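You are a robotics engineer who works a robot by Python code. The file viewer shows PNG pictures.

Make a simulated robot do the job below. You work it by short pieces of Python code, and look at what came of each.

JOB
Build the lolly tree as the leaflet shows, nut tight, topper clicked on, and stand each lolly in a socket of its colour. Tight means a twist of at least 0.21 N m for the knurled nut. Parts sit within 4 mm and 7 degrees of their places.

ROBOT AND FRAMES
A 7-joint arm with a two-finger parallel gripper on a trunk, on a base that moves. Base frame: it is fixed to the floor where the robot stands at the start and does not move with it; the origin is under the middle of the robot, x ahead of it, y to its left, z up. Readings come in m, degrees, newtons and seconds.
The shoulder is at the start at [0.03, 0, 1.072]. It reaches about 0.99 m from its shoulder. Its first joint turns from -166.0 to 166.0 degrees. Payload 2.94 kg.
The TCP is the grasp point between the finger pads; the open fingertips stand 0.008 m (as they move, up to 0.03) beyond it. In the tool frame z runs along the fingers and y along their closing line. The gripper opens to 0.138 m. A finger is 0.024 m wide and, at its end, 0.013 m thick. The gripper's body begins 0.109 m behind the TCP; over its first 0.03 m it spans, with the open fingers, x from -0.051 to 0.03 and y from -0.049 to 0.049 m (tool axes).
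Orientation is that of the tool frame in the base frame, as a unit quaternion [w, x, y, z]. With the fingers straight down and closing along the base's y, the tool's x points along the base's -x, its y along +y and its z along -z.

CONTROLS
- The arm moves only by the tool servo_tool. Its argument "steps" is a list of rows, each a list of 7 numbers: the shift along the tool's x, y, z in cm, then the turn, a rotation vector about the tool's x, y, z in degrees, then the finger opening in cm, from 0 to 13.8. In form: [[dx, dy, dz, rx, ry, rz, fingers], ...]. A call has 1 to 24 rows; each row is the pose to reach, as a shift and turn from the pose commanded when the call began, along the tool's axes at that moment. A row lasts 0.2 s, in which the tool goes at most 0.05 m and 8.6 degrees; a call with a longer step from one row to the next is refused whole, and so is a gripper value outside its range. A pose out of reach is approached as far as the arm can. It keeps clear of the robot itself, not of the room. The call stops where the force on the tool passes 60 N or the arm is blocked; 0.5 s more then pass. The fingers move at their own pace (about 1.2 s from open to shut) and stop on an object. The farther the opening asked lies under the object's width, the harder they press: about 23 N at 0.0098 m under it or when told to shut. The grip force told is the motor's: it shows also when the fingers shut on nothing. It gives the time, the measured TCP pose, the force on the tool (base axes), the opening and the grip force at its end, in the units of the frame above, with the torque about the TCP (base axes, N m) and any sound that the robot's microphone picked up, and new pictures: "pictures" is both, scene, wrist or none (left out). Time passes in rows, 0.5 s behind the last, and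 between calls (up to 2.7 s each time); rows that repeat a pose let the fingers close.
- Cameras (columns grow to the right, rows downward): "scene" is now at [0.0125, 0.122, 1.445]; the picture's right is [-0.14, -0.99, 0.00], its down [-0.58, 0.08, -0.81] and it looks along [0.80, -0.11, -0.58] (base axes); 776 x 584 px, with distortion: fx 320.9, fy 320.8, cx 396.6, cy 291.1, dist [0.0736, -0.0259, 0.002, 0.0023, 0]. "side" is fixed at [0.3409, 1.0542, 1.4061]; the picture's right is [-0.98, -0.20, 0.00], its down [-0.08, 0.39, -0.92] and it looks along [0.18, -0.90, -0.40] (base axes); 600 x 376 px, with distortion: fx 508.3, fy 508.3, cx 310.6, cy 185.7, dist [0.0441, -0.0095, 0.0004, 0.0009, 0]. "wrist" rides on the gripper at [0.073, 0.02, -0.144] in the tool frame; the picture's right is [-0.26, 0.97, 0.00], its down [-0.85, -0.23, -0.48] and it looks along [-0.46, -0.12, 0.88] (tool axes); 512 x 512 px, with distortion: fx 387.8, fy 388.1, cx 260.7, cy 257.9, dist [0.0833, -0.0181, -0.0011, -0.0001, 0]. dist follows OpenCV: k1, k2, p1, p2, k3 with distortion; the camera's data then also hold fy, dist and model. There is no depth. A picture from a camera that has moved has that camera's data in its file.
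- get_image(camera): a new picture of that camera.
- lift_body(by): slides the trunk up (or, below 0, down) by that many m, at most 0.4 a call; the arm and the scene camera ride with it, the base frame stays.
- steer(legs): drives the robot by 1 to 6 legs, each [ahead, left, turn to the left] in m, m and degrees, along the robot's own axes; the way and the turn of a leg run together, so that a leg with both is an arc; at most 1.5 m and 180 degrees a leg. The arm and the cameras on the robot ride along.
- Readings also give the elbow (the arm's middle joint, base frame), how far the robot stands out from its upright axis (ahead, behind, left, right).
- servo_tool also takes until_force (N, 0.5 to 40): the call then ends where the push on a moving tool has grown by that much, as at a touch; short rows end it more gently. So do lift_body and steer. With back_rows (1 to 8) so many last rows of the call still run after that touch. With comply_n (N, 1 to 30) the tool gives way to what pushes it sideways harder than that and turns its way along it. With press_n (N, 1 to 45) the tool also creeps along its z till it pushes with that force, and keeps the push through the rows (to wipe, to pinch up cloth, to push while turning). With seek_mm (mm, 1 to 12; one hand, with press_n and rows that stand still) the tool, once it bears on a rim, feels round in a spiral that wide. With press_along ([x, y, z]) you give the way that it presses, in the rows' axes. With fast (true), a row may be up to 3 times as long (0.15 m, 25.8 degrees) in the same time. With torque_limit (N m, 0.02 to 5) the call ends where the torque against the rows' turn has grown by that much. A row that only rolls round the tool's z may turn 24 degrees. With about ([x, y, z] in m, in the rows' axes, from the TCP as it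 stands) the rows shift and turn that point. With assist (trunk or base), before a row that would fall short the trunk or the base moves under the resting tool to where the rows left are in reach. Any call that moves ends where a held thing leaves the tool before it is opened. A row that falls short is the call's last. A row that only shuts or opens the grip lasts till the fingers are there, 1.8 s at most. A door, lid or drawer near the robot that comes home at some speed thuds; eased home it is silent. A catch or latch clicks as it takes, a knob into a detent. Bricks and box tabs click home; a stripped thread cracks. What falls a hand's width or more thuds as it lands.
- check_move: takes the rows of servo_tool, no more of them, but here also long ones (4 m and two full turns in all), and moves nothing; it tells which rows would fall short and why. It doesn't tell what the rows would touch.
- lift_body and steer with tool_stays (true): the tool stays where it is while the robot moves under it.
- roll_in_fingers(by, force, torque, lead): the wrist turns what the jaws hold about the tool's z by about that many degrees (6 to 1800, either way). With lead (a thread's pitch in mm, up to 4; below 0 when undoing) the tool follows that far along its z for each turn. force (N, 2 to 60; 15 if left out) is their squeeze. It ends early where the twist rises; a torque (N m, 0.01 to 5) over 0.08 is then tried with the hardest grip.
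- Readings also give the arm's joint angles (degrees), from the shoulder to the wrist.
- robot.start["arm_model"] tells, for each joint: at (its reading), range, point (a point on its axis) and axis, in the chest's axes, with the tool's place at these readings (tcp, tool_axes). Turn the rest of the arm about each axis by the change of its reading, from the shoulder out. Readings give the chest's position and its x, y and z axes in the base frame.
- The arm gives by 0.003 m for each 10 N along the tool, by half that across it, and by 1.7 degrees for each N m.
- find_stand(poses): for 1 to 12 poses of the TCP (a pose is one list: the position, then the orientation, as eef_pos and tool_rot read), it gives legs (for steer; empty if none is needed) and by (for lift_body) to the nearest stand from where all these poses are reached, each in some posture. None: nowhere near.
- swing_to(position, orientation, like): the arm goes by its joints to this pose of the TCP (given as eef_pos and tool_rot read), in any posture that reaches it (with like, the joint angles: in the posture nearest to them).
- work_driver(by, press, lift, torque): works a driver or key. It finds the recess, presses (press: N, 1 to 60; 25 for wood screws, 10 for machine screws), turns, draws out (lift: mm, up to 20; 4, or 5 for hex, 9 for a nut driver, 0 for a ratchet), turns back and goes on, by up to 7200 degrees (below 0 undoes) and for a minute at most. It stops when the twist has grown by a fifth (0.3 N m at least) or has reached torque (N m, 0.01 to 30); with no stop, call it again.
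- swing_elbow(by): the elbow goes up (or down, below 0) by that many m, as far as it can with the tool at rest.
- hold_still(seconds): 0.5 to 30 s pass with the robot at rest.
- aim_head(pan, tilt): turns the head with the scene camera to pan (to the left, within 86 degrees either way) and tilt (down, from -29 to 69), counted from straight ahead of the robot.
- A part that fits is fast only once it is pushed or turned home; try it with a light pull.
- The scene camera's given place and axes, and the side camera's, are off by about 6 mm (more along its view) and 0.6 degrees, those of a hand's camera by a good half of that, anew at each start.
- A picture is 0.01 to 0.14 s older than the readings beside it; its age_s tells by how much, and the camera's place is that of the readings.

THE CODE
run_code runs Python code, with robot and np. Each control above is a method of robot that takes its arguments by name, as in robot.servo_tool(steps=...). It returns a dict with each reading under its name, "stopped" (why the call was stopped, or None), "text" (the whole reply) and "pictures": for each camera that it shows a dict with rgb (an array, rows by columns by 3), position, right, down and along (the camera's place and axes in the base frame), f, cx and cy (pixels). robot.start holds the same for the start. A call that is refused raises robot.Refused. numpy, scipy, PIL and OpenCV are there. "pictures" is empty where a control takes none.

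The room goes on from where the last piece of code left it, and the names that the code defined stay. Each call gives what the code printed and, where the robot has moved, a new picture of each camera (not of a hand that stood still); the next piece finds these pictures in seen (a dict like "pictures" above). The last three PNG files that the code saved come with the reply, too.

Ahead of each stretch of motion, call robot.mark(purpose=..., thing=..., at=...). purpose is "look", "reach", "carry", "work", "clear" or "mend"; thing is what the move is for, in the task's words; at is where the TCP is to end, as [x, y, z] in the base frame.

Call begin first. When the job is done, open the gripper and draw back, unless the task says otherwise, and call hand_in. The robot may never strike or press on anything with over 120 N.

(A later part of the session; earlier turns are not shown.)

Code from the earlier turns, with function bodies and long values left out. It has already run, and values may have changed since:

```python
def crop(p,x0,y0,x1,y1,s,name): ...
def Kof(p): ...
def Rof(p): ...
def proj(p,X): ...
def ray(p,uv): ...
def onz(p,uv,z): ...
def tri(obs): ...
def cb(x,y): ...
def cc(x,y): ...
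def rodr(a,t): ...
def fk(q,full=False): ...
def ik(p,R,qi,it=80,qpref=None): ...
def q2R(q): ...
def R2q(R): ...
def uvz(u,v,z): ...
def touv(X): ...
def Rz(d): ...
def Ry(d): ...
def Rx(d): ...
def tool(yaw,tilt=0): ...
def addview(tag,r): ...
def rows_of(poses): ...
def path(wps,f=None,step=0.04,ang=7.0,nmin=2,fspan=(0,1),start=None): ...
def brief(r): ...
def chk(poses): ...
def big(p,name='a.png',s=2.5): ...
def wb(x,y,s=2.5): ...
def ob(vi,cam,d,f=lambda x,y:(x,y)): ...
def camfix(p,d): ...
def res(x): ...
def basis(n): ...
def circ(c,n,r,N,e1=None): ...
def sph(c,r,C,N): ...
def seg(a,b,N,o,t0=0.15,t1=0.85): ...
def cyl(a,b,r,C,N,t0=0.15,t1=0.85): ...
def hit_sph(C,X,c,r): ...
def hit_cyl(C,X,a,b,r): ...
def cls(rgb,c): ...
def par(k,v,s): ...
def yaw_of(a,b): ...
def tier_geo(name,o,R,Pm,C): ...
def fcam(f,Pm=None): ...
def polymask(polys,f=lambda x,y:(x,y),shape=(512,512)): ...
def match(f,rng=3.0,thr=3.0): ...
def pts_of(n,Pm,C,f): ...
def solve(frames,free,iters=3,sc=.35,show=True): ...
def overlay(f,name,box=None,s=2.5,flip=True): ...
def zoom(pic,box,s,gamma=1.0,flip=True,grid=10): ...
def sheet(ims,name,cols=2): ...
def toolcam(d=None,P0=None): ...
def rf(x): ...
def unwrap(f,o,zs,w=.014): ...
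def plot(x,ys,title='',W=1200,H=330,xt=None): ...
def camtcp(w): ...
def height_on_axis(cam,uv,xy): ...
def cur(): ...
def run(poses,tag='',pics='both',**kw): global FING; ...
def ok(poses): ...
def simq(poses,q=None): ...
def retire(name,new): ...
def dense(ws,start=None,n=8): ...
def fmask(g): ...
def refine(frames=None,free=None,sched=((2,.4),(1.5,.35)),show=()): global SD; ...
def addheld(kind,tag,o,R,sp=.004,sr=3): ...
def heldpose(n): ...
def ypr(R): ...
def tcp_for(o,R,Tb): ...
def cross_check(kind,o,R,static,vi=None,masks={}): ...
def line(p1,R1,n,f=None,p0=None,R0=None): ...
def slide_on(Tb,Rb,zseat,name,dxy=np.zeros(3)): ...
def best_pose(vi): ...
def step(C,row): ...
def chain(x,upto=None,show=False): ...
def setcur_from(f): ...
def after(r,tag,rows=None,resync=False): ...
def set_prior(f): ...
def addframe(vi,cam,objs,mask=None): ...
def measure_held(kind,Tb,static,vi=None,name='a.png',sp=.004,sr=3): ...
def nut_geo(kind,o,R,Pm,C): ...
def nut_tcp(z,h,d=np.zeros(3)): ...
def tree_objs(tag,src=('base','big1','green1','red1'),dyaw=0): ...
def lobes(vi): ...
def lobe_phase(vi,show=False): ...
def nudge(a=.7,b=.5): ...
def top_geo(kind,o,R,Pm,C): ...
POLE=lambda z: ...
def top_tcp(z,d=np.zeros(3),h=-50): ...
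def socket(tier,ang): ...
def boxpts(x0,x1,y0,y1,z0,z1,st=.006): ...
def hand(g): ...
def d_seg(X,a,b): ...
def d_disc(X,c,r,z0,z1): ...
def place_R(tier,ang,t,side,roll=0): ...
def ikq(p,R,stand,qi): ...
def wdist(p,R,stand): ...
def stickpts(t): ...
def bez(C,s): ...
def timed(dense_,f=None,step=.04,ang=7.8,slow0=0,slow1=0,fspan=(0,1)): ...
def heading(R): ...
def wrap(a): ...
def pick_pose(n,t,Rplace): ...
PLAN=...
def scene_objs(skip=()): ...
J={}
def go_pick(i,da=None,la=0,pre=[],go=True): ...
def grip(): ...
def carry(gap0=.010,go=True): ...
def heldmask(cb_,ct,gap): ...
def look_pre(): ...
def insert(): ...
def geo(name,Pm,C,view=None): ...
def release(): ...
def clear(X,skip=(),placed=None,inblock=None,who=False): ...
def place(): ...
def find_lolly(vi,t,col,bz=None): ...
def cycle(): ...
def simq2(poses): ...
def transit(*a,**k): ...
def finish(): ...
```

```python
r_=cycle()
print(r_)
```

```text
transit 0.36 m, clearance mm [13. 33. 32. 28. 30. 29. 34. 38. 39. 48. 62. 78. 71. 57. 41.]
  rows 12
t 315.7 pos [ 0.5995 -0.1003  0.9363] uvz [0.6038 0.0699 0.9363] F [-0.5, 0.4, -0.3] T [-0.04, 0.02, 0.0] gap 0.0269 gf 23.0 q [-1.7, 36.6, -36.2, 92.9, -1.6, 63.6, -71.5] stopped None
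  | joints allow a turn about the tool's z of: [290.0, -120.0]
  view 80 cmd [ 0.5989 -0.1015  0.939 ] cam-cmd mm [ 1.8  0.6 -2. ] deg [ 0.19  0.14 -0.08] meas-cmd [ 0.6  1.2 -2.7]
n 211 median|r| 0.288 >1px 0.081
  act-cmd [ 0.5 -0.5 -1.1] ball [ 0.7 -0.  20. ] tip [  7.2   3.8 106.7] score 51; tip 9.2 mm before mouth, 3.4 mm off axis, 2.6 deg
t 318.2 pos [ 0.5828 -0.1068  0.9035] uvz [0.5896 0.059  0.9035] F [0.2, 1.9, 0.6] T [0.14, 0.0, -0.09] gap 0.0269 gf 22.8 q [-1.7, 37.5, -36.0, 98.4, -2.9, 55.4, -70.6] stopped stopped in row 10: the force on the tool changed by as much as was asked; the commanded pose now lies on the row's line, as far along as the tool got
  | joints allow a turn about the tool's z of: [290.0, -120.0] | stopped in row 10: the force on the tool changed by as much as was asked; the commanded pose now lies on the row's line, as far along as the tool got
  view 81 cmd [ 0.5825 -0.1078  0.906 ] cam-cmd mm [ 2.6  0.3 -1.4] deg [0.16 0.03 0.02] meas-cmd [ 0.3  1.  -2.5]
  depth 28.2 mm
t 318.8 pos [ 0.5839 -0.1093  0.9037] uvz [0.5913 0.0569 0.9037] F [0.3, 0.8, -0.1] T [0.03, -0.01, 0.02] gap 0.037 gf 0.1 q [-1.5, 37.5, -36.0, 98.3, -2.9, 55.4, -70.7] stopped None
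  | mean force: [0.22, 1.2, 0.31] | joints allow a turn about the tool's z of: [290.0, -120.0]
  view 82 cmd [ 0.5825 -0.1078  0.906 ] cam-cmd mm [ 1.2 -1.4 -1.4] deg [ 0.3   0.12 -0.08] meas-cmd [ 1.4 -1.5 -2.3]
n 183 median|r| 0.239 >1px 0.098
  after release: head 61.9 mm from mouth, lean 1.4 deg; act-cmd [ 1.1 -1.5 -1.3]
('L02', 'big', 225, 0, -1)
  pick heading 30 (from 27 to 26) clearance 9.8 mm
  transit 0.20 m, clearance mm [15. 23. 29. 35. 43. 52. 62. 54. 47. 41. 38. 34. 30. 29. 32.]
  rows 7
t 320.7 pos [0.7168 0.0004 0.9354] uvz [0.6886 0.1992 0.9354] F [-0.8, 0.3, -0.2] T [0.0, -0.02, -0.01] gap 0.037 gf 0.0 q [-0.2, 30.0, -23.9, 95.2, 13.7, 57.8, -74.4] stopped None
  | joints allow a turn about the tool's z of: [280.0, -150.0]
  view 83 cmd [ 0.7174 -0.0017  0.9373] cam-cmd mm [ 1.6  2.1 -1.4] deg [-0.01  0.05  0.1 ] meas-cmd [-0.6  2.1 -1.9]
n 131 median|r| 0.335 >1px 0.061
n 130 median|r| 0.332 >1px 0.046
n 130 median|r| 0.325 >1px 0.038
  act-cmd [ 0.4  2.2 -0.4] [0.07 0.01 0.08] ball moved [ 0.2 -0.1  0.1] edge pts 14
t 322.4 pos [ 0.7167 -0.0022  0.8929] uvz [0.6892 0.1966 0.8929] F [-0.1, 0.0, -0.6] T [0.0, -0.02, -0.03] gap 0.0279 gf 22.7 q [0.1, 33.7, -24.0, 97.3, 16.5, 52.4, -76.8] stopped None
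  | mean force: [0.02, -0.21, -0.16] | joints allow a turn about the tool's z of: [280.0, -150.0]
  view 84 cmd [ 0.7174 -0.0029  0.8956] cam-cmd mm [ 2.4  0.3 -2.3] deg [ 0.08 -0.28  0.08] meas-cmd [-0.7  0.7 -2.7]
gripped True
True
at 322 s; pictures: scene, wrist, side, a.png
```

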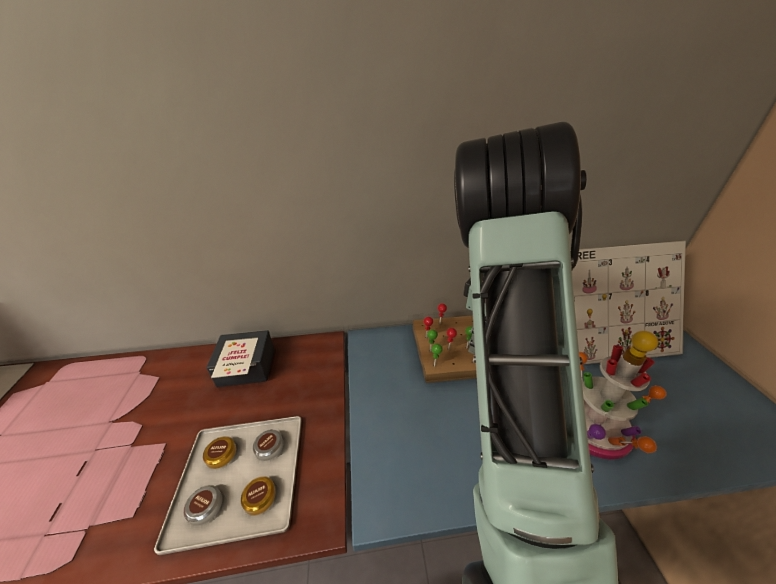

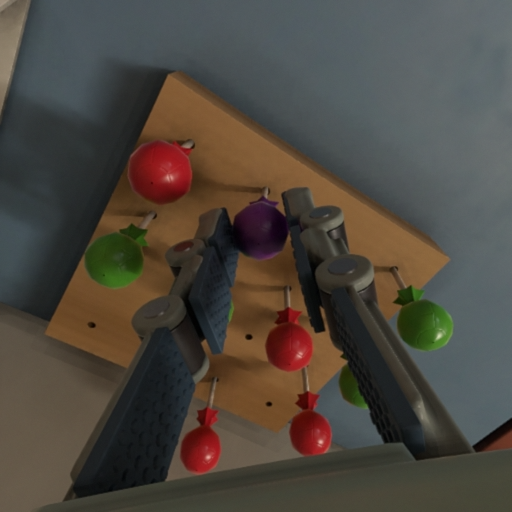

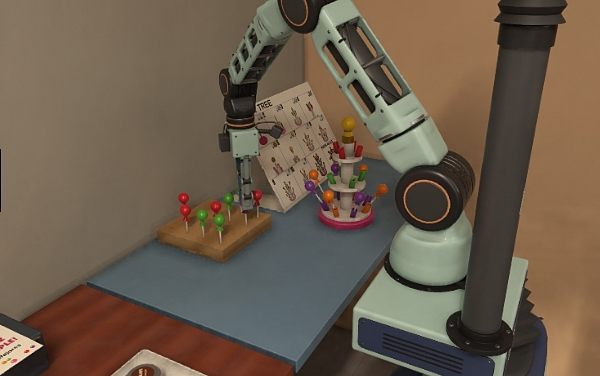

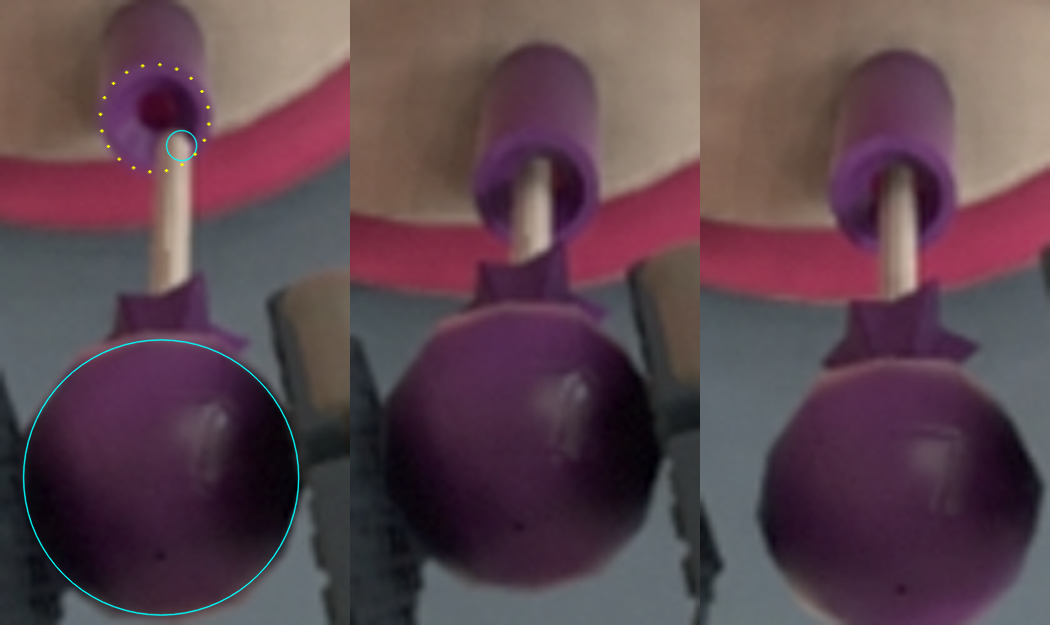

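```python
r_=cycle()
print(r_)
```

```text
transit 0.58 m, clearance mm [14. 35. 58. 76. 97. 75. 56. 47. 40. 28. 31. 29. 35. 29. 34.]
  rows 18
t 326.5 pos [ 0.3825 -0.2064  0.9371] uvz [ 0.4247 -0.0922  0.9371] F [-0.3, 0.9, -0.2] T [0.0, -0.02, -0.01] gap 0.0279 gf 22.9 q [51.4, 41.0, -37.4, 88.0, 45.8, 82.2, -144.2] stopped None
  | joints allow a turn about the tool's z of: [330.0, -30.0]
  view 85 cmd [ 0.3819 -0.208   0.9382] cam-cmd mm [ 0.5  0.  -0.1] deg [-0.15  0.1   0.1 ] meas-cmd [ 0.6  1.6 -1.1]
n 233 median|r| 0.263 >1px 0.107
  act-cmd [ 1.  -0.1  0.3] ball [-0. -0. 20.] tip [ -2.    2.8 106.9] score 55; tip 10.0 mm before mouth, 3.6 mm off axis, 2.2 deg
t 329.0 pos [ 0.3973 -0.2008  0.9031] uvz [ 0.4374 -0.0827  0.9031] F [0.1, -0.6, 1.0] T [0.01, 0.04, 0.03] gap 0.0279 gf 23.0 q [49.6, 41.0, -36.0, 93.6, 47.8, 75.0, -145.8] stopped stopped in row 10: the force on the tool changed by as much as was asked; the commanded pose now lies on the row's line, as far along as the tool got
  | joints allow a turn about the tool's z of: [330.0, -30.0] | stopped in row 10: the force on the tool changed by as much as was asked; the commanded pose now lies on the row's line, as far along as the tool got
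  view 86 cmd [ 0.397  -0.1993  0.9047] cam-cmd mm [ 0.1 -0.1 -0.8] deg [0.04 0.11 0.05] meas-cmd [ 0.3 -1.5 -1.6]
  depth 27.8 mm
t 329.6 pos [ 0.3967 -0.2016  0.9036] uvz [ 0.437  -0.0837  0.9036] F [-0.5, 0.0, 0.0] T [-0.02, 0.02, 0.0] gap 0.0371 gf 0.1 q [49.6, 41.0, -36.0, 93.5, 47.8, 75.0, -145.7] stopped None
  | mean force: [-0.24, -0.01, 0.48] | joints allow a turn about the tool's z of: [330.0, -30.0]
  view 87 cmd [ 0.397  -0.1993  0.9047] cam-cmd mm [-0.4 -1.2  1.4] deg [0.15 0.14 0.1 ] meas-cmd [-0.3 -2.3 -1.1]
n 234 median|r| 0.247 >1px 0.141
  after release: head 58.0 mm from mouth, lean 4.1 deg; act-cmd [ 0.9 -1.7  0.9]
('L10', 'green', 225, 0, -1)
  pick heading 25 (from 25 to 26) clearance 9.7 mm
  transit 0.66 m, clearance mm [ 16.  46.  57.  37.  28.  31.  52.  76. 108. 140. 148. 130. 104.  71.  46.]
  rows 19
t 333.9 pos [0.7936 0.0807 0.9357] uvz [0.7401 0.2976 0.9357] F [-0.1, -0.3, 0.1] T [-0.02, 0.04, 0.0] gap 0.0371 gf 0.0 q [-5.9, 33.5, -16.9, 87.9, 10.5, 60.2, -54.7] stopped None
  | joints allow a turn about the tool's z of: [260.0, -160.0]
  view 88 cmd [0.7955 0.0782 0.9373] cam-cmd mm [ 0.6  1.8 -0.9] deg [-0.06 -0.03  0.1 ] meas-cmd [-1.9  2.5 -1.6]
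n 93 median|r| 0.429 >1px 0.194
n 86 median|r| 0.399 >1px 0.14
n 84 median|r| 0.37 >1px 0.107
  act-cmd [-0.7  2.4  0.2] [0.06 0.   0.01] ball moved [ 0. -0.  0.] edge pts 13
t 335.7 pos [0.7949 0.0768 0.8937] uvz [0.7424 0.2942 0.8937] F [-0.8, -0.7, 0.2] T [0.02, 0.0, 0.01] gap 0.0268 gf 22.9 q [-4.9, 36.9, -15.8, 89.7, 11.4, 55.1, -55.6] stopped None
  | mean force: [0.0, -0.1, 0.17] | joints allow a turn about the tool's z of: [260.0, -160.0]
  view 89 cmd [0.7959 0.0769 0.8952] cam-cmd mm [ 0.3  0.1 -0.8] deg [ 0.01  0.01 -0.04] meas-cmd [-1.  -0.1 -1.5]
gripped True
True
at 336 s; pictures: scene, wrist, side, a.png
```

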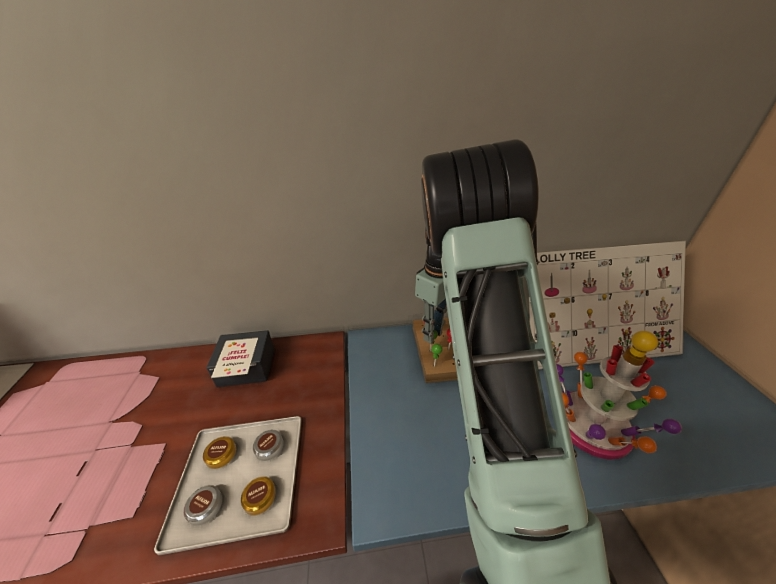

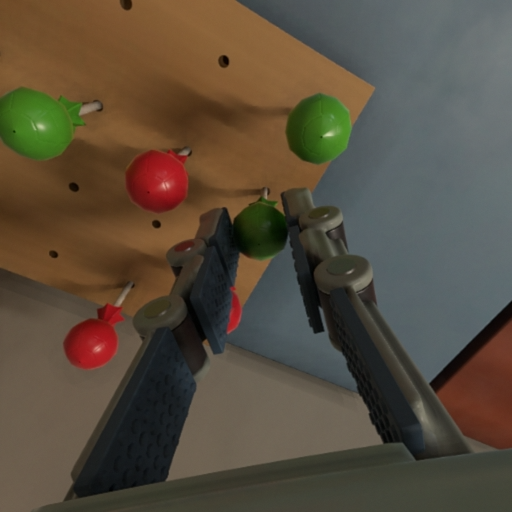

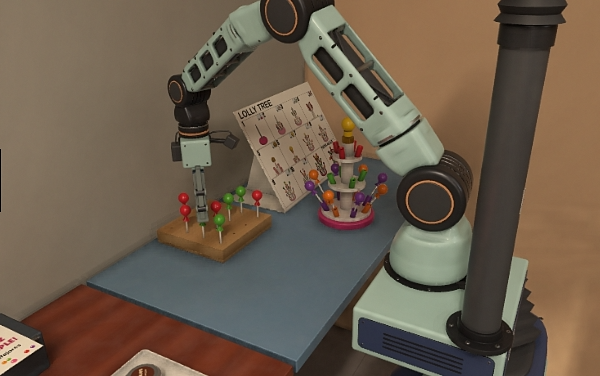

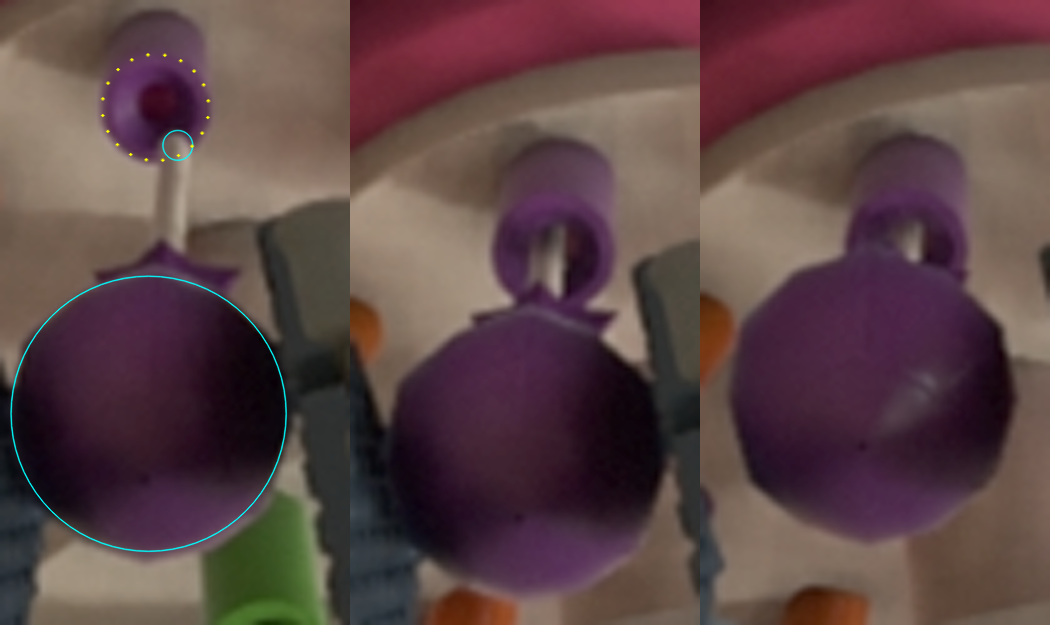

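```python
r_=cycle()
print(r_)
```

```text
transit 0.70 m, clearance mm [ 13.  25.  22.  52.  91. 124. 142. 139. 106.  77.  58.  35.  29.  29.  26.]
  rows 21
t 340.3 pos [ 0.4045 -0.1943  1.0147] uvz [ 0.4425 -0.0745  1.0147] F [-0.2, 0.6, -0.2] T [0.02, -0.02, -0.01] gap 0.0268 gf 22.9 q [46.0, 31.1, -37.2, 87.1, 37.5, 83.6, -133.3] stopped None
  | joints allow a turn about the tool's z of: [320.0, -40.0]
  view 90 cmd [ 0.4059 -0.1956  1.0185] cam-cmd mm [ 0.1 -0.4 -0.7] deg [-0.12  0.03  0.37] meas-cmd [-1.4  1.3 -3.8]
n 292 median|r| 0.401 >1px 0.188
  act-cmd [-0.  -1.3 -1.6] ball [-0.2  0.2 20. ] tip [ -2.5   2.7 106.9] score 55; tip 8.8 mm before mouth, 2.0 mm off axis, 2.2 deg
t 342.8 pos [ 0.4187 -0.1878  0.9836] uvz [ 0.4544 -0.0643  0.9836] F [-1.0, -0.8, 0.3] T [-0.01, 0.05, 0.02] gap 0.0268 gf 22.8 q [42.7, 30.3, -37.8, 93.9, 39.2, 75.9, -134.6] stopped stopped in row 10: the force on the tool changed by as much as was asked; the commanded pose now lies on the row's line, as far along as the tool got
  | joints allow a turn about the tool's z of: [320.0, -40.0] | stopped in row 10: the force on the tool changed by as much as was asked; the commanded pose now lies on the row's line, as far along as the tool got
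  view 91 cmd [ 0.4195 -0.1872  0.9853] cam-cmd mm [ 0.8 -1.3 -0.8] deg [-0.28 -0.2  -0.03] meas-cmd [-0.8 -0.6 -1.7]
  depth 28.0 mm
t 343.4 pos [ 0.4188 -0.1878  0.9836] uvz [ 0.4545 -0.0643  0.9836] F [0.0, 0.1, -0.1] T [-0.03, 0.0, -0.02] gap 0.0373 gf 0.2 q [42.7, 30.3, -37.7, 93.9, 39.2, 75.9, -134.6] stopped None
  | mean force: [-0.42, -0.52, -0.21] | joints allow a turn about the tool's z of: [320.0, -40.0]
  view 92 cmd [ 0.4195 -0.1872  0.9853] cam-cmd mm [ 1.  -1.2 -0.9] deg [-0.28 -0.2  -0.02] meas-cmd [-0.7 -0.6 -1.7]
n 323 median|r| 0.351 >1px 0.223
  after release: head 58.9 mm from mouth, lean 0.2 deg; act-cmd [ 0.5 -1.4 -0.1]
('L12', 'green', 45, 0, 1)
  pick heading 30 (from 25 to 26) clearance 11.9 mm
  transit 0.57 m, clearance mm [ 17.  42.  31.  25.  36.  50.  66.  88. 114. 141. 123. 108. 101.  83.  57.]
  rows 17
t 347.2 pos [ 0.7651 -0.0156  0.9353] uvz [0.7394 0.1972 0.9353] F [0.8, 0.4, -0.4] T [-0.06, 0.02, -0.02] gap 0.0373 gf 0.0 q [-3.0, 38.4, -29.3, 83.0, 19.7, 63.8, -75.6] stopped None
  | joints allow a turn about the tool's z of: [270.0, -140.0]
  view 93 cmd [ 0.7653 -0.0169  0.9376] cam-cmd mm [ 0.4  0.3 -1.5] deg [ 0.03  0.14 -0.1 ] meas-cmd [-0.2  1.3 -2.3]
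n 110 median|r| 0.318 >1px 0.118
n 108 median|r| 0.322 >1px 0.093
n 108 median|r| 0.278 >1px 0.046
  act-cmd [ 0.5  0.8 -0.6] [ 0.07  0.03 -0.22] ball moved [ 0.3 -0.3  0.1] edge pts 19
t 348.7 pos [ 0.7651 -0.0164  0.8941] uvz [0.7396 0.1964 0.8941] F [0.0, -0.3, 0.2] T [0.01, -0.03, 0.0] gap 0.0276 gf 22.8 q [-2.0, 41.0, -27.5, 85.5, 20.8, 58.5, -77.1] stopped None
  | mean force: [0.05, -0.33, -0.3] | joints allow a turn about the tool's z of: [270.0, -140.0]
  view 94 cmd [ 0.7654 -0.0176  0.896 ] cam-cmd mm [ 0.6  0.6 -1.6] deg [-0.11 -0.08  0.27] meas-cmd [-0.3  1.2 -1.9]
gripped True
True
at 349 s; pictures: scene, wrist, side, a.png
```

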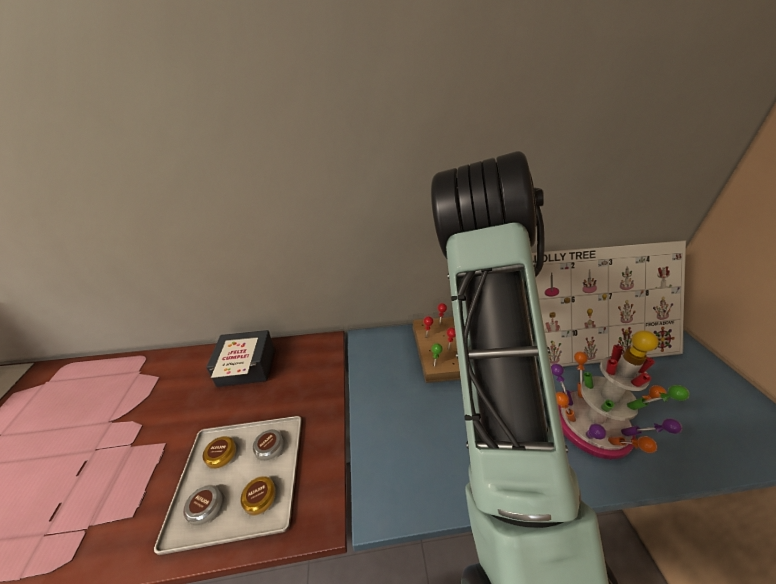

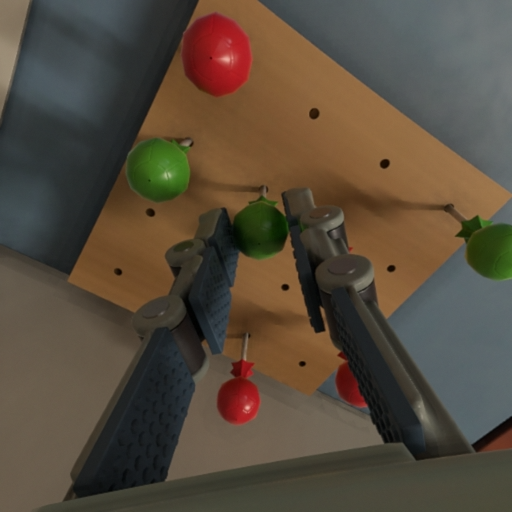

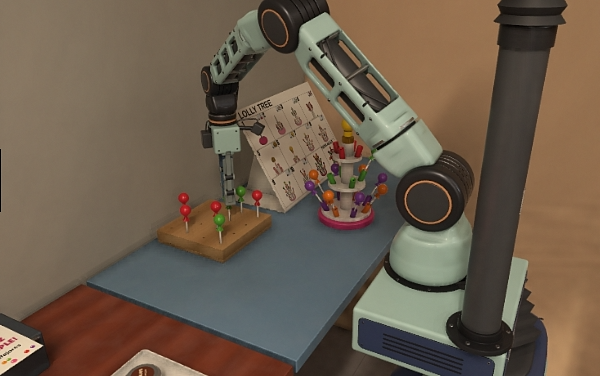

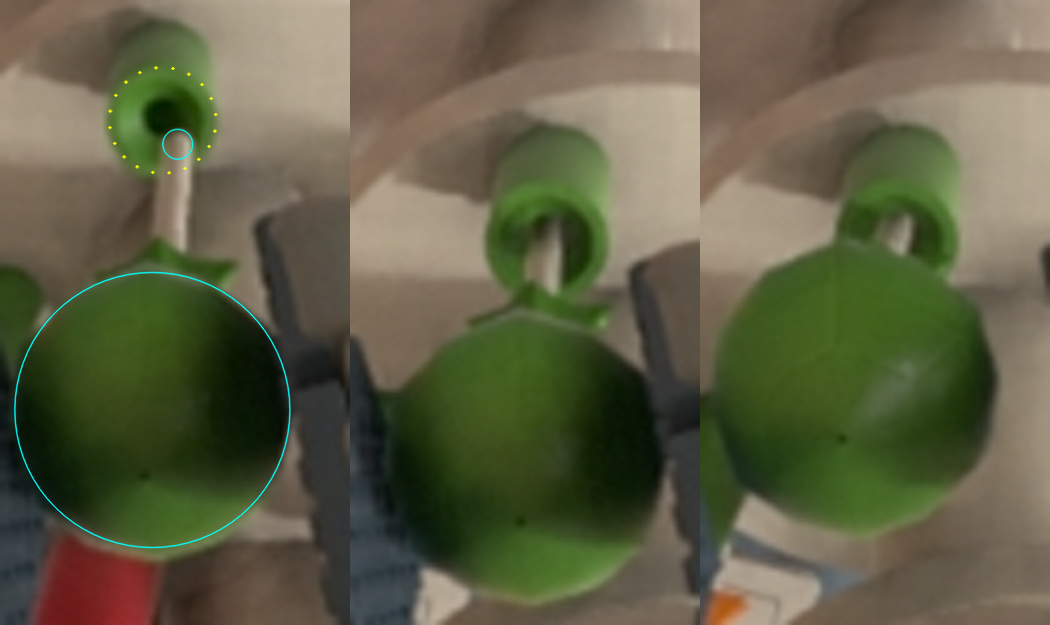

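```python
r_=cycle()
print(r_)
```

```text
transit 0.32 m, clearance mm [14. 32. 34. 33. 31. 28. 32. 43. 57. 73. 61. 45. 33. 28. 33.]
  rows 11
t 351.4 pos [ 0.5745 -0.1122  1.0173] uvz [0.5831 0.0515 1.0173] F [0.6, 0.2, -0.4] T [0.0, 0.0, -0.01] gap 0.0276 gf 22.4 q [-3.9, 30.5, -42.5, 89.8, -3.0, 71.9, -76.5] stopped None
  | joints allow a turn about the tool's z of: [300.0, -110.0]
  view 95 cmd [ 0.5754 -0.1128  1.0185] cam-cmd mm [ 0.3 -0.  -0.2] deg [-0.14  0.12  0.1 ] meas-cmd [-0.9  0.6 -1.2]
n 290 median|r| 0.389 >1px 0.134
  act-cmd [-0.3 -0.2  0.4] ball [ 0.1  0.1 20. ] tip [ -2.2   3.4 106.9] score 42; tip 10.3 mm before mouth, 3.5 mm off axis, 2.4 deg
t 353.9 pos [ 0.5628 -0.1171  0.9831] uvz [0.5732 0.0436 0.9831] F [0.1, 0.6, 0.2] T [0.03, 0.04, -0.01] gap 0.0276 gf 22.4 q [-4.2, 31.2, -42.3, 95.6, -4.5, 64.2, -74.8] stopped stopped in row 10: the force on the tool changed by as much as was asked; the commanded pose now lies on the row's line, as far along as the tool got
  | joints allow a turn about the tool's z of: [300.0, -110.0] | stopped in row 10: the force on the tool changed by as much as was asked; the commanded pose now lies on the row's line, as far along as the tool got
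  view 96 cmd [ 0.5629 -0.1182  0.9843] cam-cmd mm [ 1.2  1.  -1.8] deg [0.01 0.01 0.04] meas-cmd [-0.1  1.1 -1.2]
  depth 26.6 mm
t 354.5 pos [ 0.563  -0.1184  0.9835] uvz [0.5738 0.0424 0.9835] F [-0.4, 0.7, 0.6] T [-0.01, 0.0, 0.06] gap 0.0371 gf 0.0 q [-4.1, 31.2, -42.2, 95.6, -4.6, 64.0, -75.2] stopped None
  | mean force: [0.14, 0.41, 0.14] | joints allow a turn about the tool's z of: [300.0, -110.0]
  view 97 cmd [ 0.5629 -0.1182  0.9843] cam-cmd mm [ 0.2 -0.1 -0.2] deg [0.09 0.13 0.29] meas-cmd [ 0.1 -0.2 -0.8]
n 261 median|r| 0.526 >1px 0.203
  after release: head 60.4 mm from mouth, lean 1.7 deg; act-cmd [ 0.3 -1.3  0.4]
('L00', 'green', 135, 0, -1)
  pick heading -25 (from 27 to -64) clearance 32.8 mm
  transit 0.31 m, clearance mm [16. 18. 24. 37. 52. 68. 85. 76. 70. 68. 68. 58. 44. 34. 29.]
  rows 11
t 357.2 pos [0.7469 0.0942 0.9353] uvz [0.6915 0.2976 0.9353] F [0.4, -0.1, 0.1] T [0.01, -0.01, 0.0] gap 0.0371 gf 0.1 q [-24.6, 31.2, -41.3, 99.6, 23.7, 58.0, -16.5] stopped None
  | joints allow a turn about the tool's z of: [220.0, -220.0]
  view 98 cmd [0.748 0.093 0.937] cam-cmd mm [-0.4 -0.4 -0.2] deg [-0.14 -0.18  0.01] meas-cmd [-1.1  1.2 -1.7]
n 105 median|r| 0.263 >1px 0.038
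n 105 median|r| 0.257 >1px 0.038
n 105 median|r| 0.265 >1px 0.038
  act-cmd [-0.4  0.4 -0.6] [-0.   -0.13  0.  ] ball moved [0.  0.1 0. ] edge pts 18
t 359.0 pos [0.7477 0.093  0.8916] uvz [0.6926 0.2967 0.8916] F [0.1, 0.2, -0.9] T [0.03, -0.01, -0.02] gap 0.0269 gf 22.7 q [-22.5, 34.7, -38.6, 101.6, 26.4, 52.8, -18.6] stopped None
  | mean force: [-0.01, -0.12, -0.06] | joints allow a turn about the tool's z of: [220.0, -220.0]
  view 99 cmd [0.7482 0.0928 0.8953] cam-cmd mm [ 0.5 -1.3 -1.9] deg [-0.13 -0.19  0.09] meas-cmd [-0.5  0.2 -3.7]
gripped True
True
at 359 s; pictures: scene, wrist, side, a.png
```

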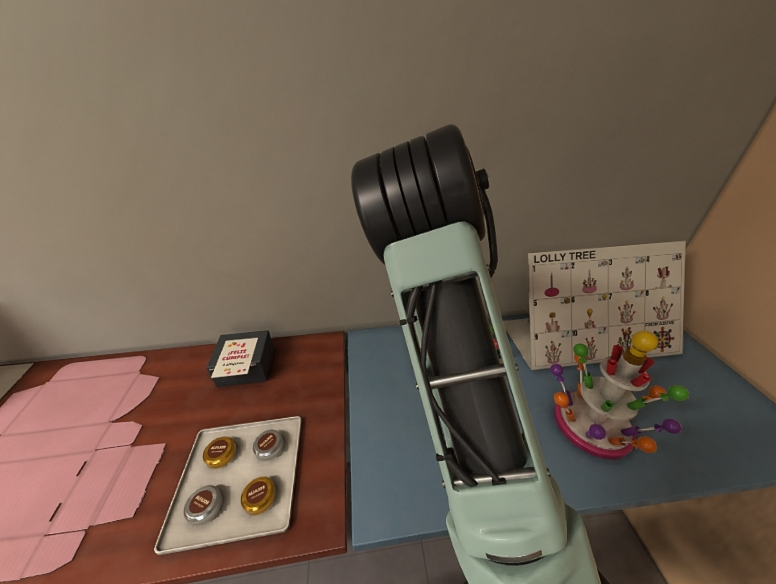

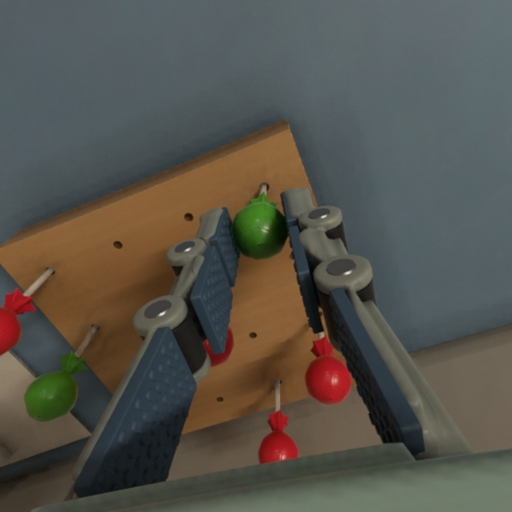

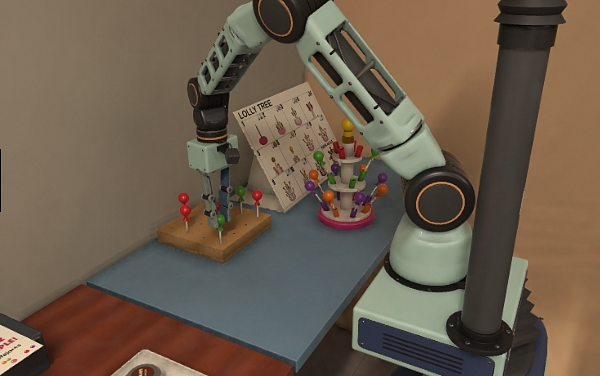

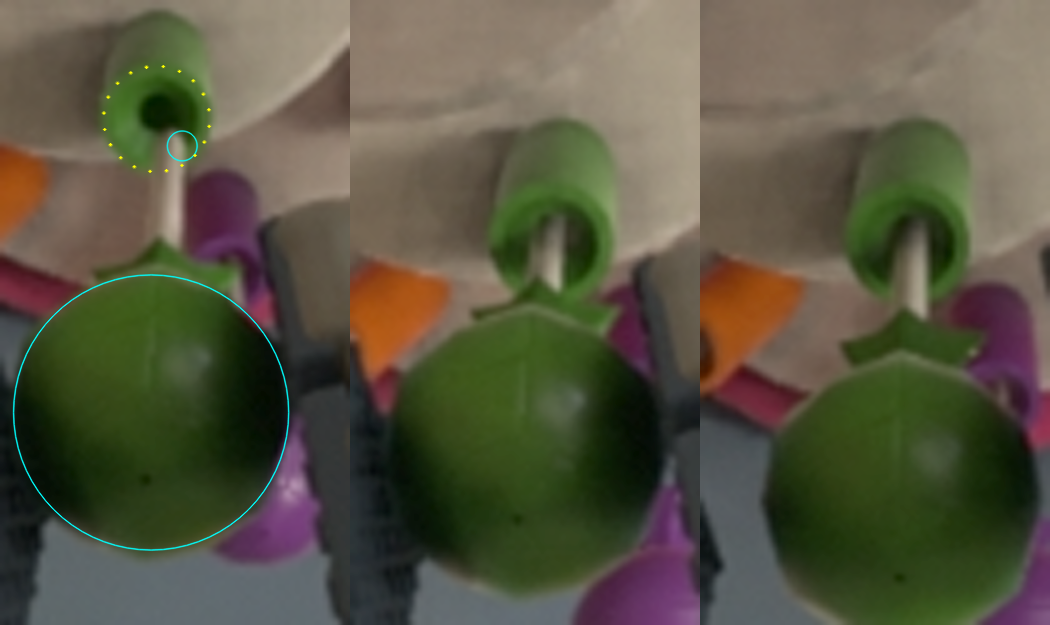

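```python
carry(go=False)
print(simq2(J['pp']))
print(ok(J['pp']))
```

```text
transit 0.42 m, clearance mm [13. 33. 49. 63. 78. 92. 93. 98. 97. 75. 54. 38. 28. 33. 31.]
  rows 13
NOT RUN
[[-23.  33. -40. 101.  25.  56. -17.   0. 507.]
 [-25.  30. -41. 100.  23.  59. -16.   0. 509.]
 [-28.  23. -46. 105.  19.  57. -12.   0. 487.]
 [-32.  16. -51. 110.  14.  55.  -7.   0. 463.]
 [-36.   9. -55. 115.   7.  52.   0.   0. 439.]
 [-40.   0. -59. 119.  -4.  50.  10.   0. 417.]
 [-40.  -9. -59. 123. -16.  50.  21.   0. 397.]
 [-35. -16. -56. 127. -25.  49.  28.   0. 379.]
 [-29. -21. -54. 130. -31.  48.  32.   0. 363.]
 [-23. -24. -53. 132. -35.  46.  35.   0. 351.]
 [-20. -25. -54. 133. -37.  44.  36.   0. 344.]
 [-20. -26. -56. 133. -38.  44.  34.   0. 344.]
 [-21. -25. -58. 134. -38.  42.  33.   0. 342.]]
True
at 359 s; pictures: scene, wrist, side
```

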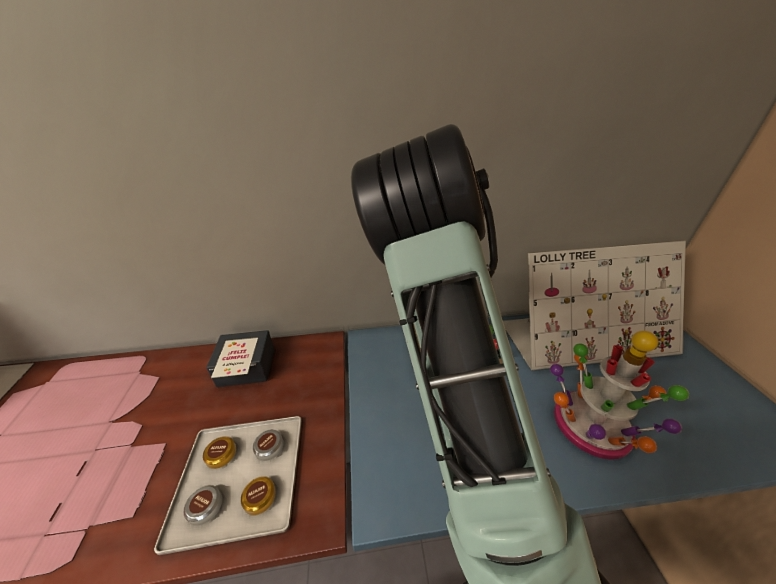

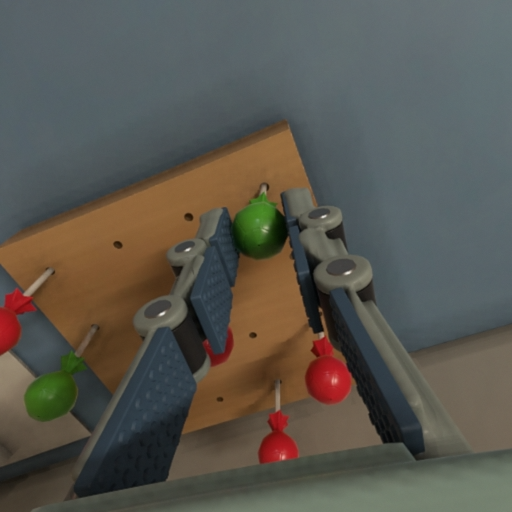

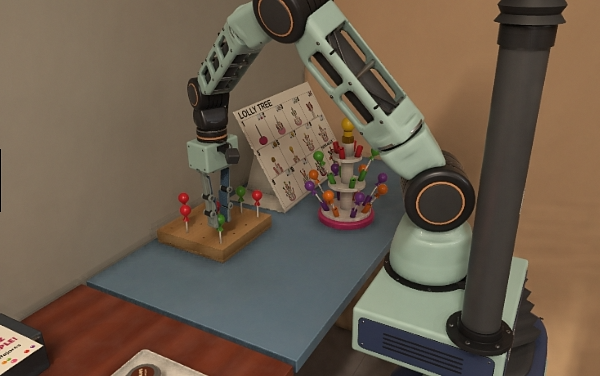

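```python
r_=cycle()
print(r_)
```

```text
transit 0.42 m, clearance mm [13. 33. 49. 63. 78. 92. 93. 98. 97. 75. 54. 38. 28. 33. 31.]
  rows 13
t 362.0 pos [ 0.4487 -0.0704  1.0154] uvz [0.4506 0.0568 1.0154] F [-0.2, -0.2, 0.2] T [0.01, 0.01, -0.03] gap 0.0269 gf 23.3 q [-18.9, -23.4, -57.6, 134.1, -36.2, 39.9, 31.6] stopped None
  | joints allow a turn about the tool's z of: [70.0, -240.0]
  view 100 cmd [ 0.4493 -0.0695  1.0185] cam-cmd mm [-0.5 -0.4 -1.8] deg [-0.22 -0.27  0.01] meas-cmd [-0.6 -0.9 -3.1]
n 337 median|r| 0.241 >1px 0.122
  act-cmd [ 0.3 -1.6 -1.4] ball [-0.2 -0.1 20. ] tip [  0.8   2.6 107. ] score 51; tip 8.2 mm before mouth, 2.5 mm off axis, 2.0 deg
t 364.6 pos [ 0.4553 -0.0795  0.9808] uvz [0.4595 0.0499 0.9808] F [-1.5, -0.3, 1.7] T [-0.02, 0.02, -0.01] gap 0.0269 gf 23.3 q [-22.6, -14.0, -64.4, 135.9, -34.3, 30.2, 31.4] stopped stopped in row 10: the force on the tool changed by as much as was asked; the commanded pose now lies on the row's line, as far along as the tool got
  | joints allow a turn about the tool's z of: [160.0, -240.0] | stopped in row 10: the force on the tool changed by as much as was asked; the commanded pose now lies on the row's line, as far along as the tool got
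  view 101 cmd [ 0.4564 -0.0813  0.9833] cam-cmd mm [ 0.2  1.2 -1.1] deg [-0.48  0.19  0.12] meas-cmd [-1.1  1.8 -2.5]
  depth 29.7 mm
t 365.2 pos [ 0.4553 -0.0793  0.9808] uvz [0.4594 0.0501 0.9808] F [-0.5, 0.3, 0.5] T [0.01, 0.01, 0.0] gap 0.0372 gf 0.0 q [-23.0, -14.2, -64.9, 135.8, -33.8, 30.3, 30.9] stopped None
  | mean force: [0.04, 0.26, -0.07] | joints allow a turn about the tool's z of: [160.0, -240.0]
  view 102 cmd [ 0.4564 -0.0813  0.9833] cam-cmd mm [ 0.4  1.9 -0.5] deg [-0.19 -0.03  0.08] meas-cmd [-1.1  2.  -2.5]
n 354 median|r| 0.245 >1px 0.093
  after release: head 61.6 mm from mouth, lean 5.5 deg; act-cmd [ 0.3 -0.2 -0.2]
('L13', 'green', 315, 12, 1)
  pick heading -55 (from -65 to -64) clearance 12.1 mm
  transit 0.38 m, clearance mm [15. 15. 23. 39. 52. 63. 67. 70. 77. 87. 99. 93. 79. 60. 42.]
  rows 12
t 368.1 pos [ 0.7408 -0.0537  0.9354] uvz [0.7266 0.1538 0.9354] F [0.4, 0.3, -0.2] T [0.01, -0.01, 0.0] gap 0.0372 gf 0.1 q [-12.2, 34.6, -42.4, 96.4, 26.3, 47.3, 0.1] stopped None
  | joints allow a turn about the tool's z of: [200.0, -230.0]
  view 103 cmd [ 0.743  -0.0542  0.9359] cam-cmd mm [-0.7 -0.5  0.1] deg [-0.31 -0.07 -0.11] meas-cmd [-2.2  0.5 -0.5]
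n 55 median|r| 0.441 >1px 0.145
n 57 median|r| 0.415 >1px 0.158
n 56 median|r| 0.4 >1px 0.125
  act-cmd [-0.7  0.7  0.5] [-0.16 -0.05 -0.06] ball moved [ 0.2  0.1 -0.1] edge pts 20
t 369.9 pos [ 0.7472 -0.0607  0.8924] uvz [0.7347 0.1489 0.8924] F [-0.1, 0.6, 0.7] T [0.0, 0.01, -0.01] gap 0.026 gf 23.1 q [-9.1, 38.8, -39.1, 96.3, 29.0, 43.2, -1.9] stopped None
  | mean force: [-0.29, -0.14, -0.2] | joints allow a turn about the tool's z of: [200.0, -230.0]
  view 104 cmd [ 0.7485 -0.0616  0.8944] cam-cmd mm [-0.3  0.5  0.1] deg [-0.25 -0.01  0.02] meas-cmd [-1.3  0.9 -2. ]
gripped True
True
at 370 s; pictures: scene, wrist, side, a.png
```

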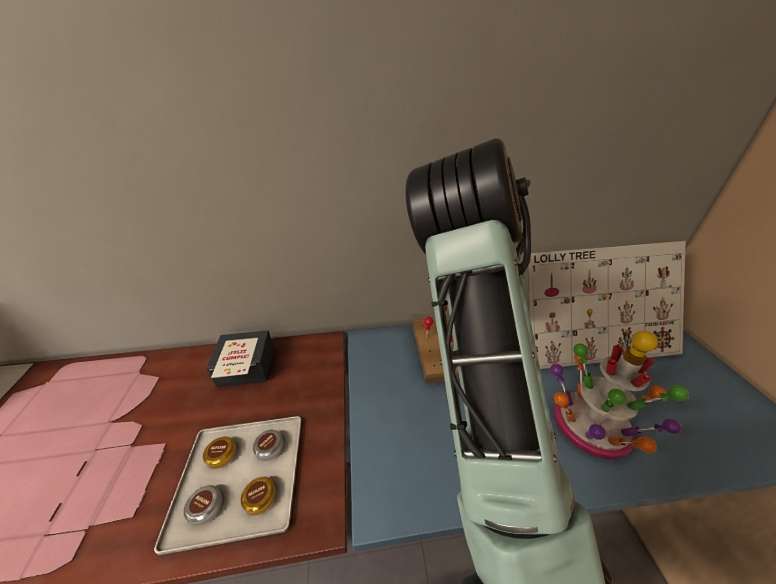

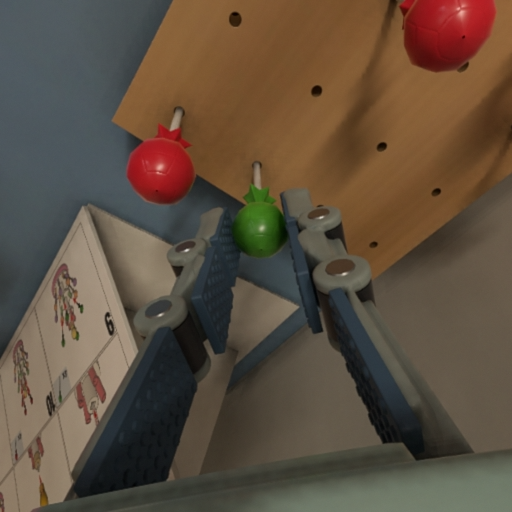

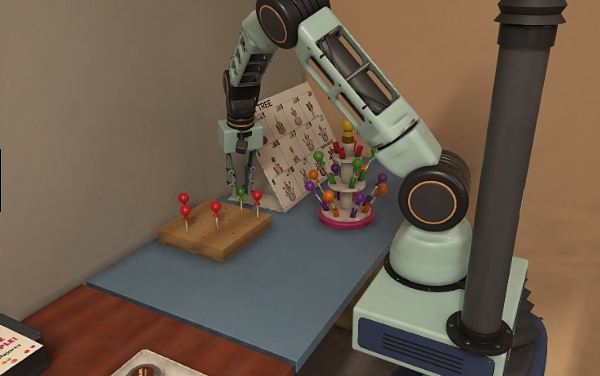

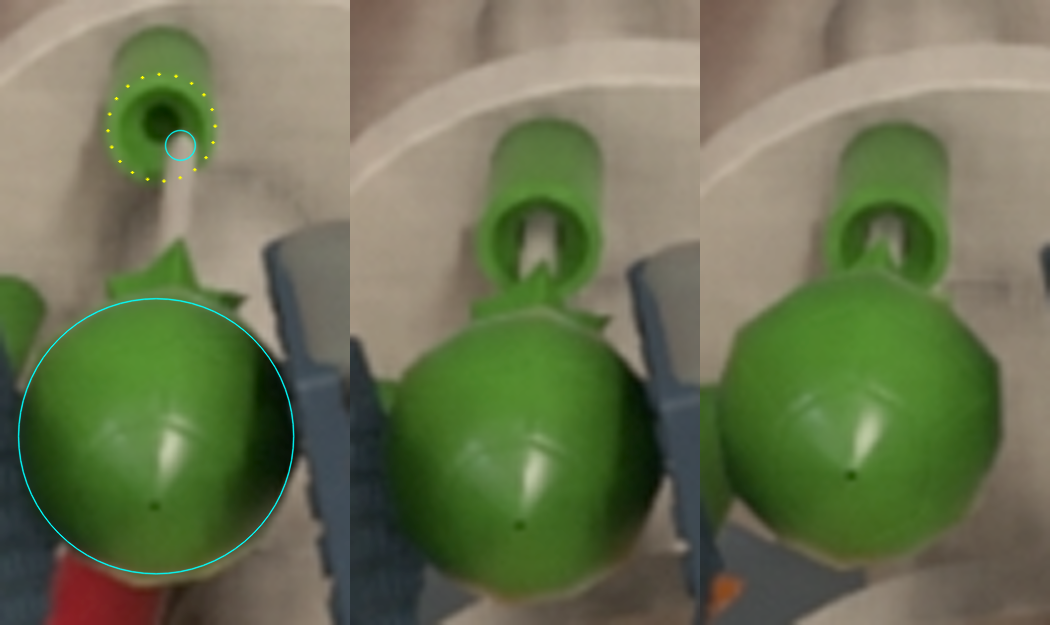

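```python
r_=cycle()
print(r_)
```

```text
transit 0.35 m, clearance mm [13. 28. 22. 22. 30. 44. 60. 55. 42. 34. 34. 28. 30. 28. 23.]
  rows 12
t 372.7 pos [ 0.5294 -0.2338  1.0183] uvz [ 0.5735 -0.0778  1.0183] F [-0.8, 0.5, -0.3] T [-0.01, -0.01, -0.01] gap 0.026 gf 22.8 q [30.2, 48.3, -41.2, 56.4, 26.7, 94.8, -16.0] stopped None
  | joints allow a turn about the tool's z of: [200.0, -170.0]
  view 105 cmd [ 0.5303 -0.2354  1.0198] cam-cmd mm [ 1.2 -0.  -1.2] deg [-0.26 -0.27  0.13] meas-cmd [-0.9  1.6 -1.5]
n 229 median|r| 0.262 >1px 0.1
  act-cmd [ 0.2 -0.1 -0.8] ball [ 0.6  0.1 20. ] tip [ 20.4   2.  104.7] score 49; tip 9.3 mm before mouth, 2.7 mm off axis, 1.6 deg
t 375.1 pos [ 0.5226 -0.2212  0.9854] uvz [ 0.5634 -0.0676  0.9854] F [0.7, -0.7, 1.1] T [-0.01, -0.02, 0.01] gap 0.0244 gf 23.2 q [25.7, 46.7, -43.6, 66.7, 26.5, 87.1, -18.0] stopped stopped in row 10: the force on the tool changed by as much as was asked; the commanded pose now lies on the row's line, as far along as the tool got
  | joints allow a turn about the tool's z of: [210.0, -170.0] | stopped in row 10: the force on the tool changed by as much as was asked; the commanded pose now lies on the row's line, as far along as the tool got
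  view 106 cmd [ 0.524  -0.2221  0.9865] cam-cmd mm [ 0.2 -1.2 -0.8] deg [-0.26 -0.16 -0.04] meas-cmd [-1.4  0.9 -1.1]
  depth 27.0 mm
t 375.8 pos [ 0.5226 -0.2211  0.9854] uvz [ 0.5634 -0.0675  0.9854] F [0.1, -0.3, -0.1] T [-0.02, 0.04, 0.0] gap 0.037 gf 0.1 q [25.7, 46.7, -43.6, 66.7, 26.5, 87.0, -18.0] stopped None
  | mean force: [0.33, -0.36, -0.26] | joints allow a turn about the tool's z of: [210.0, -170.0]
  view 107 cmd [ 0.524  -0.2221  0.9865] cam-cmd mm [ 0.2 -1.2 -0.8] deg [-0.26 -0.15 -0.03] meas-cmd [-1.4  1.  -1.1]
n 243 median|r| 0.281 >1px 0.082
  after release: head 60.5 mm from mouth, lean 4.4 deg; act-cmd [-0.9 -0.5  0.7]
('L20', 'red', 270, 5, 1)
  pick heading -110 (from -63 to -109) clearance 28.4 mm
  transit 0.50 m, clearance mm [ 16.  16.  23.  34.  42.  56.  79.  94. 103. 105.  93.  81.  71.  61.  48.]
  rows 15
t 379.1 pos [0.8449 0.068  0.9358] uvz [0.7929 0.2996 0.9358] F [0.4, -0.6, -0.1] T [-0.04, 0.01, 0.02] gap 0.037 gf 0.1 q [-25.5, 50.8, -51.4, 73.6, 33.9, 71.7, 69.4] stopped None
  | joints allow a turn about the tool's z of: [110.0, -270.0]
  view 108 cmd [0.8456 0.0677 0.9368] cam-cmd mm [-0.6 -0.  -0.1] deg [-0.28  0.26  0.22] meas-cmd [-0.7  0.3 -1. ]
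n 104 median|r| 0.258 >1px 0.038
n 105 median|r| 0.254 >1px 0.038
n 107 median|r| 0.267 >1px 0.047
  act-cmd [-0.5  0.2  0.4] [-0.23  0.31  0.32] ball moved [-0.1 -0.   0. ] edge pts 20
t 380.7 pos [0.8434 0.0649 0.8927] uvz [0.7923 0.2962 0.8927] F [0.0, -0.2, -0.4] T [0.03, -0.01, -0.02] gap 0.0257 gf 22.5 q [-24.4, 53.3, -49.2, 76.0, 35.7, 66.9, 68.4] stopped None
  | mean force: [-0.24, 0.02, -0.05] | joints allow a turn about the tool's z of: [120.0, -290.0]
  view 109 cmd [0.8445 0.0641 0.8948] cam-cmd mm [-0.4 -0.1 -0.7] deg [-0.01  0.21 -0.21] meas-cmd [-1.1  0.8 -2.1]
gripped True
True
at 381 s; pictures: scene, wrist, side, a.png
```

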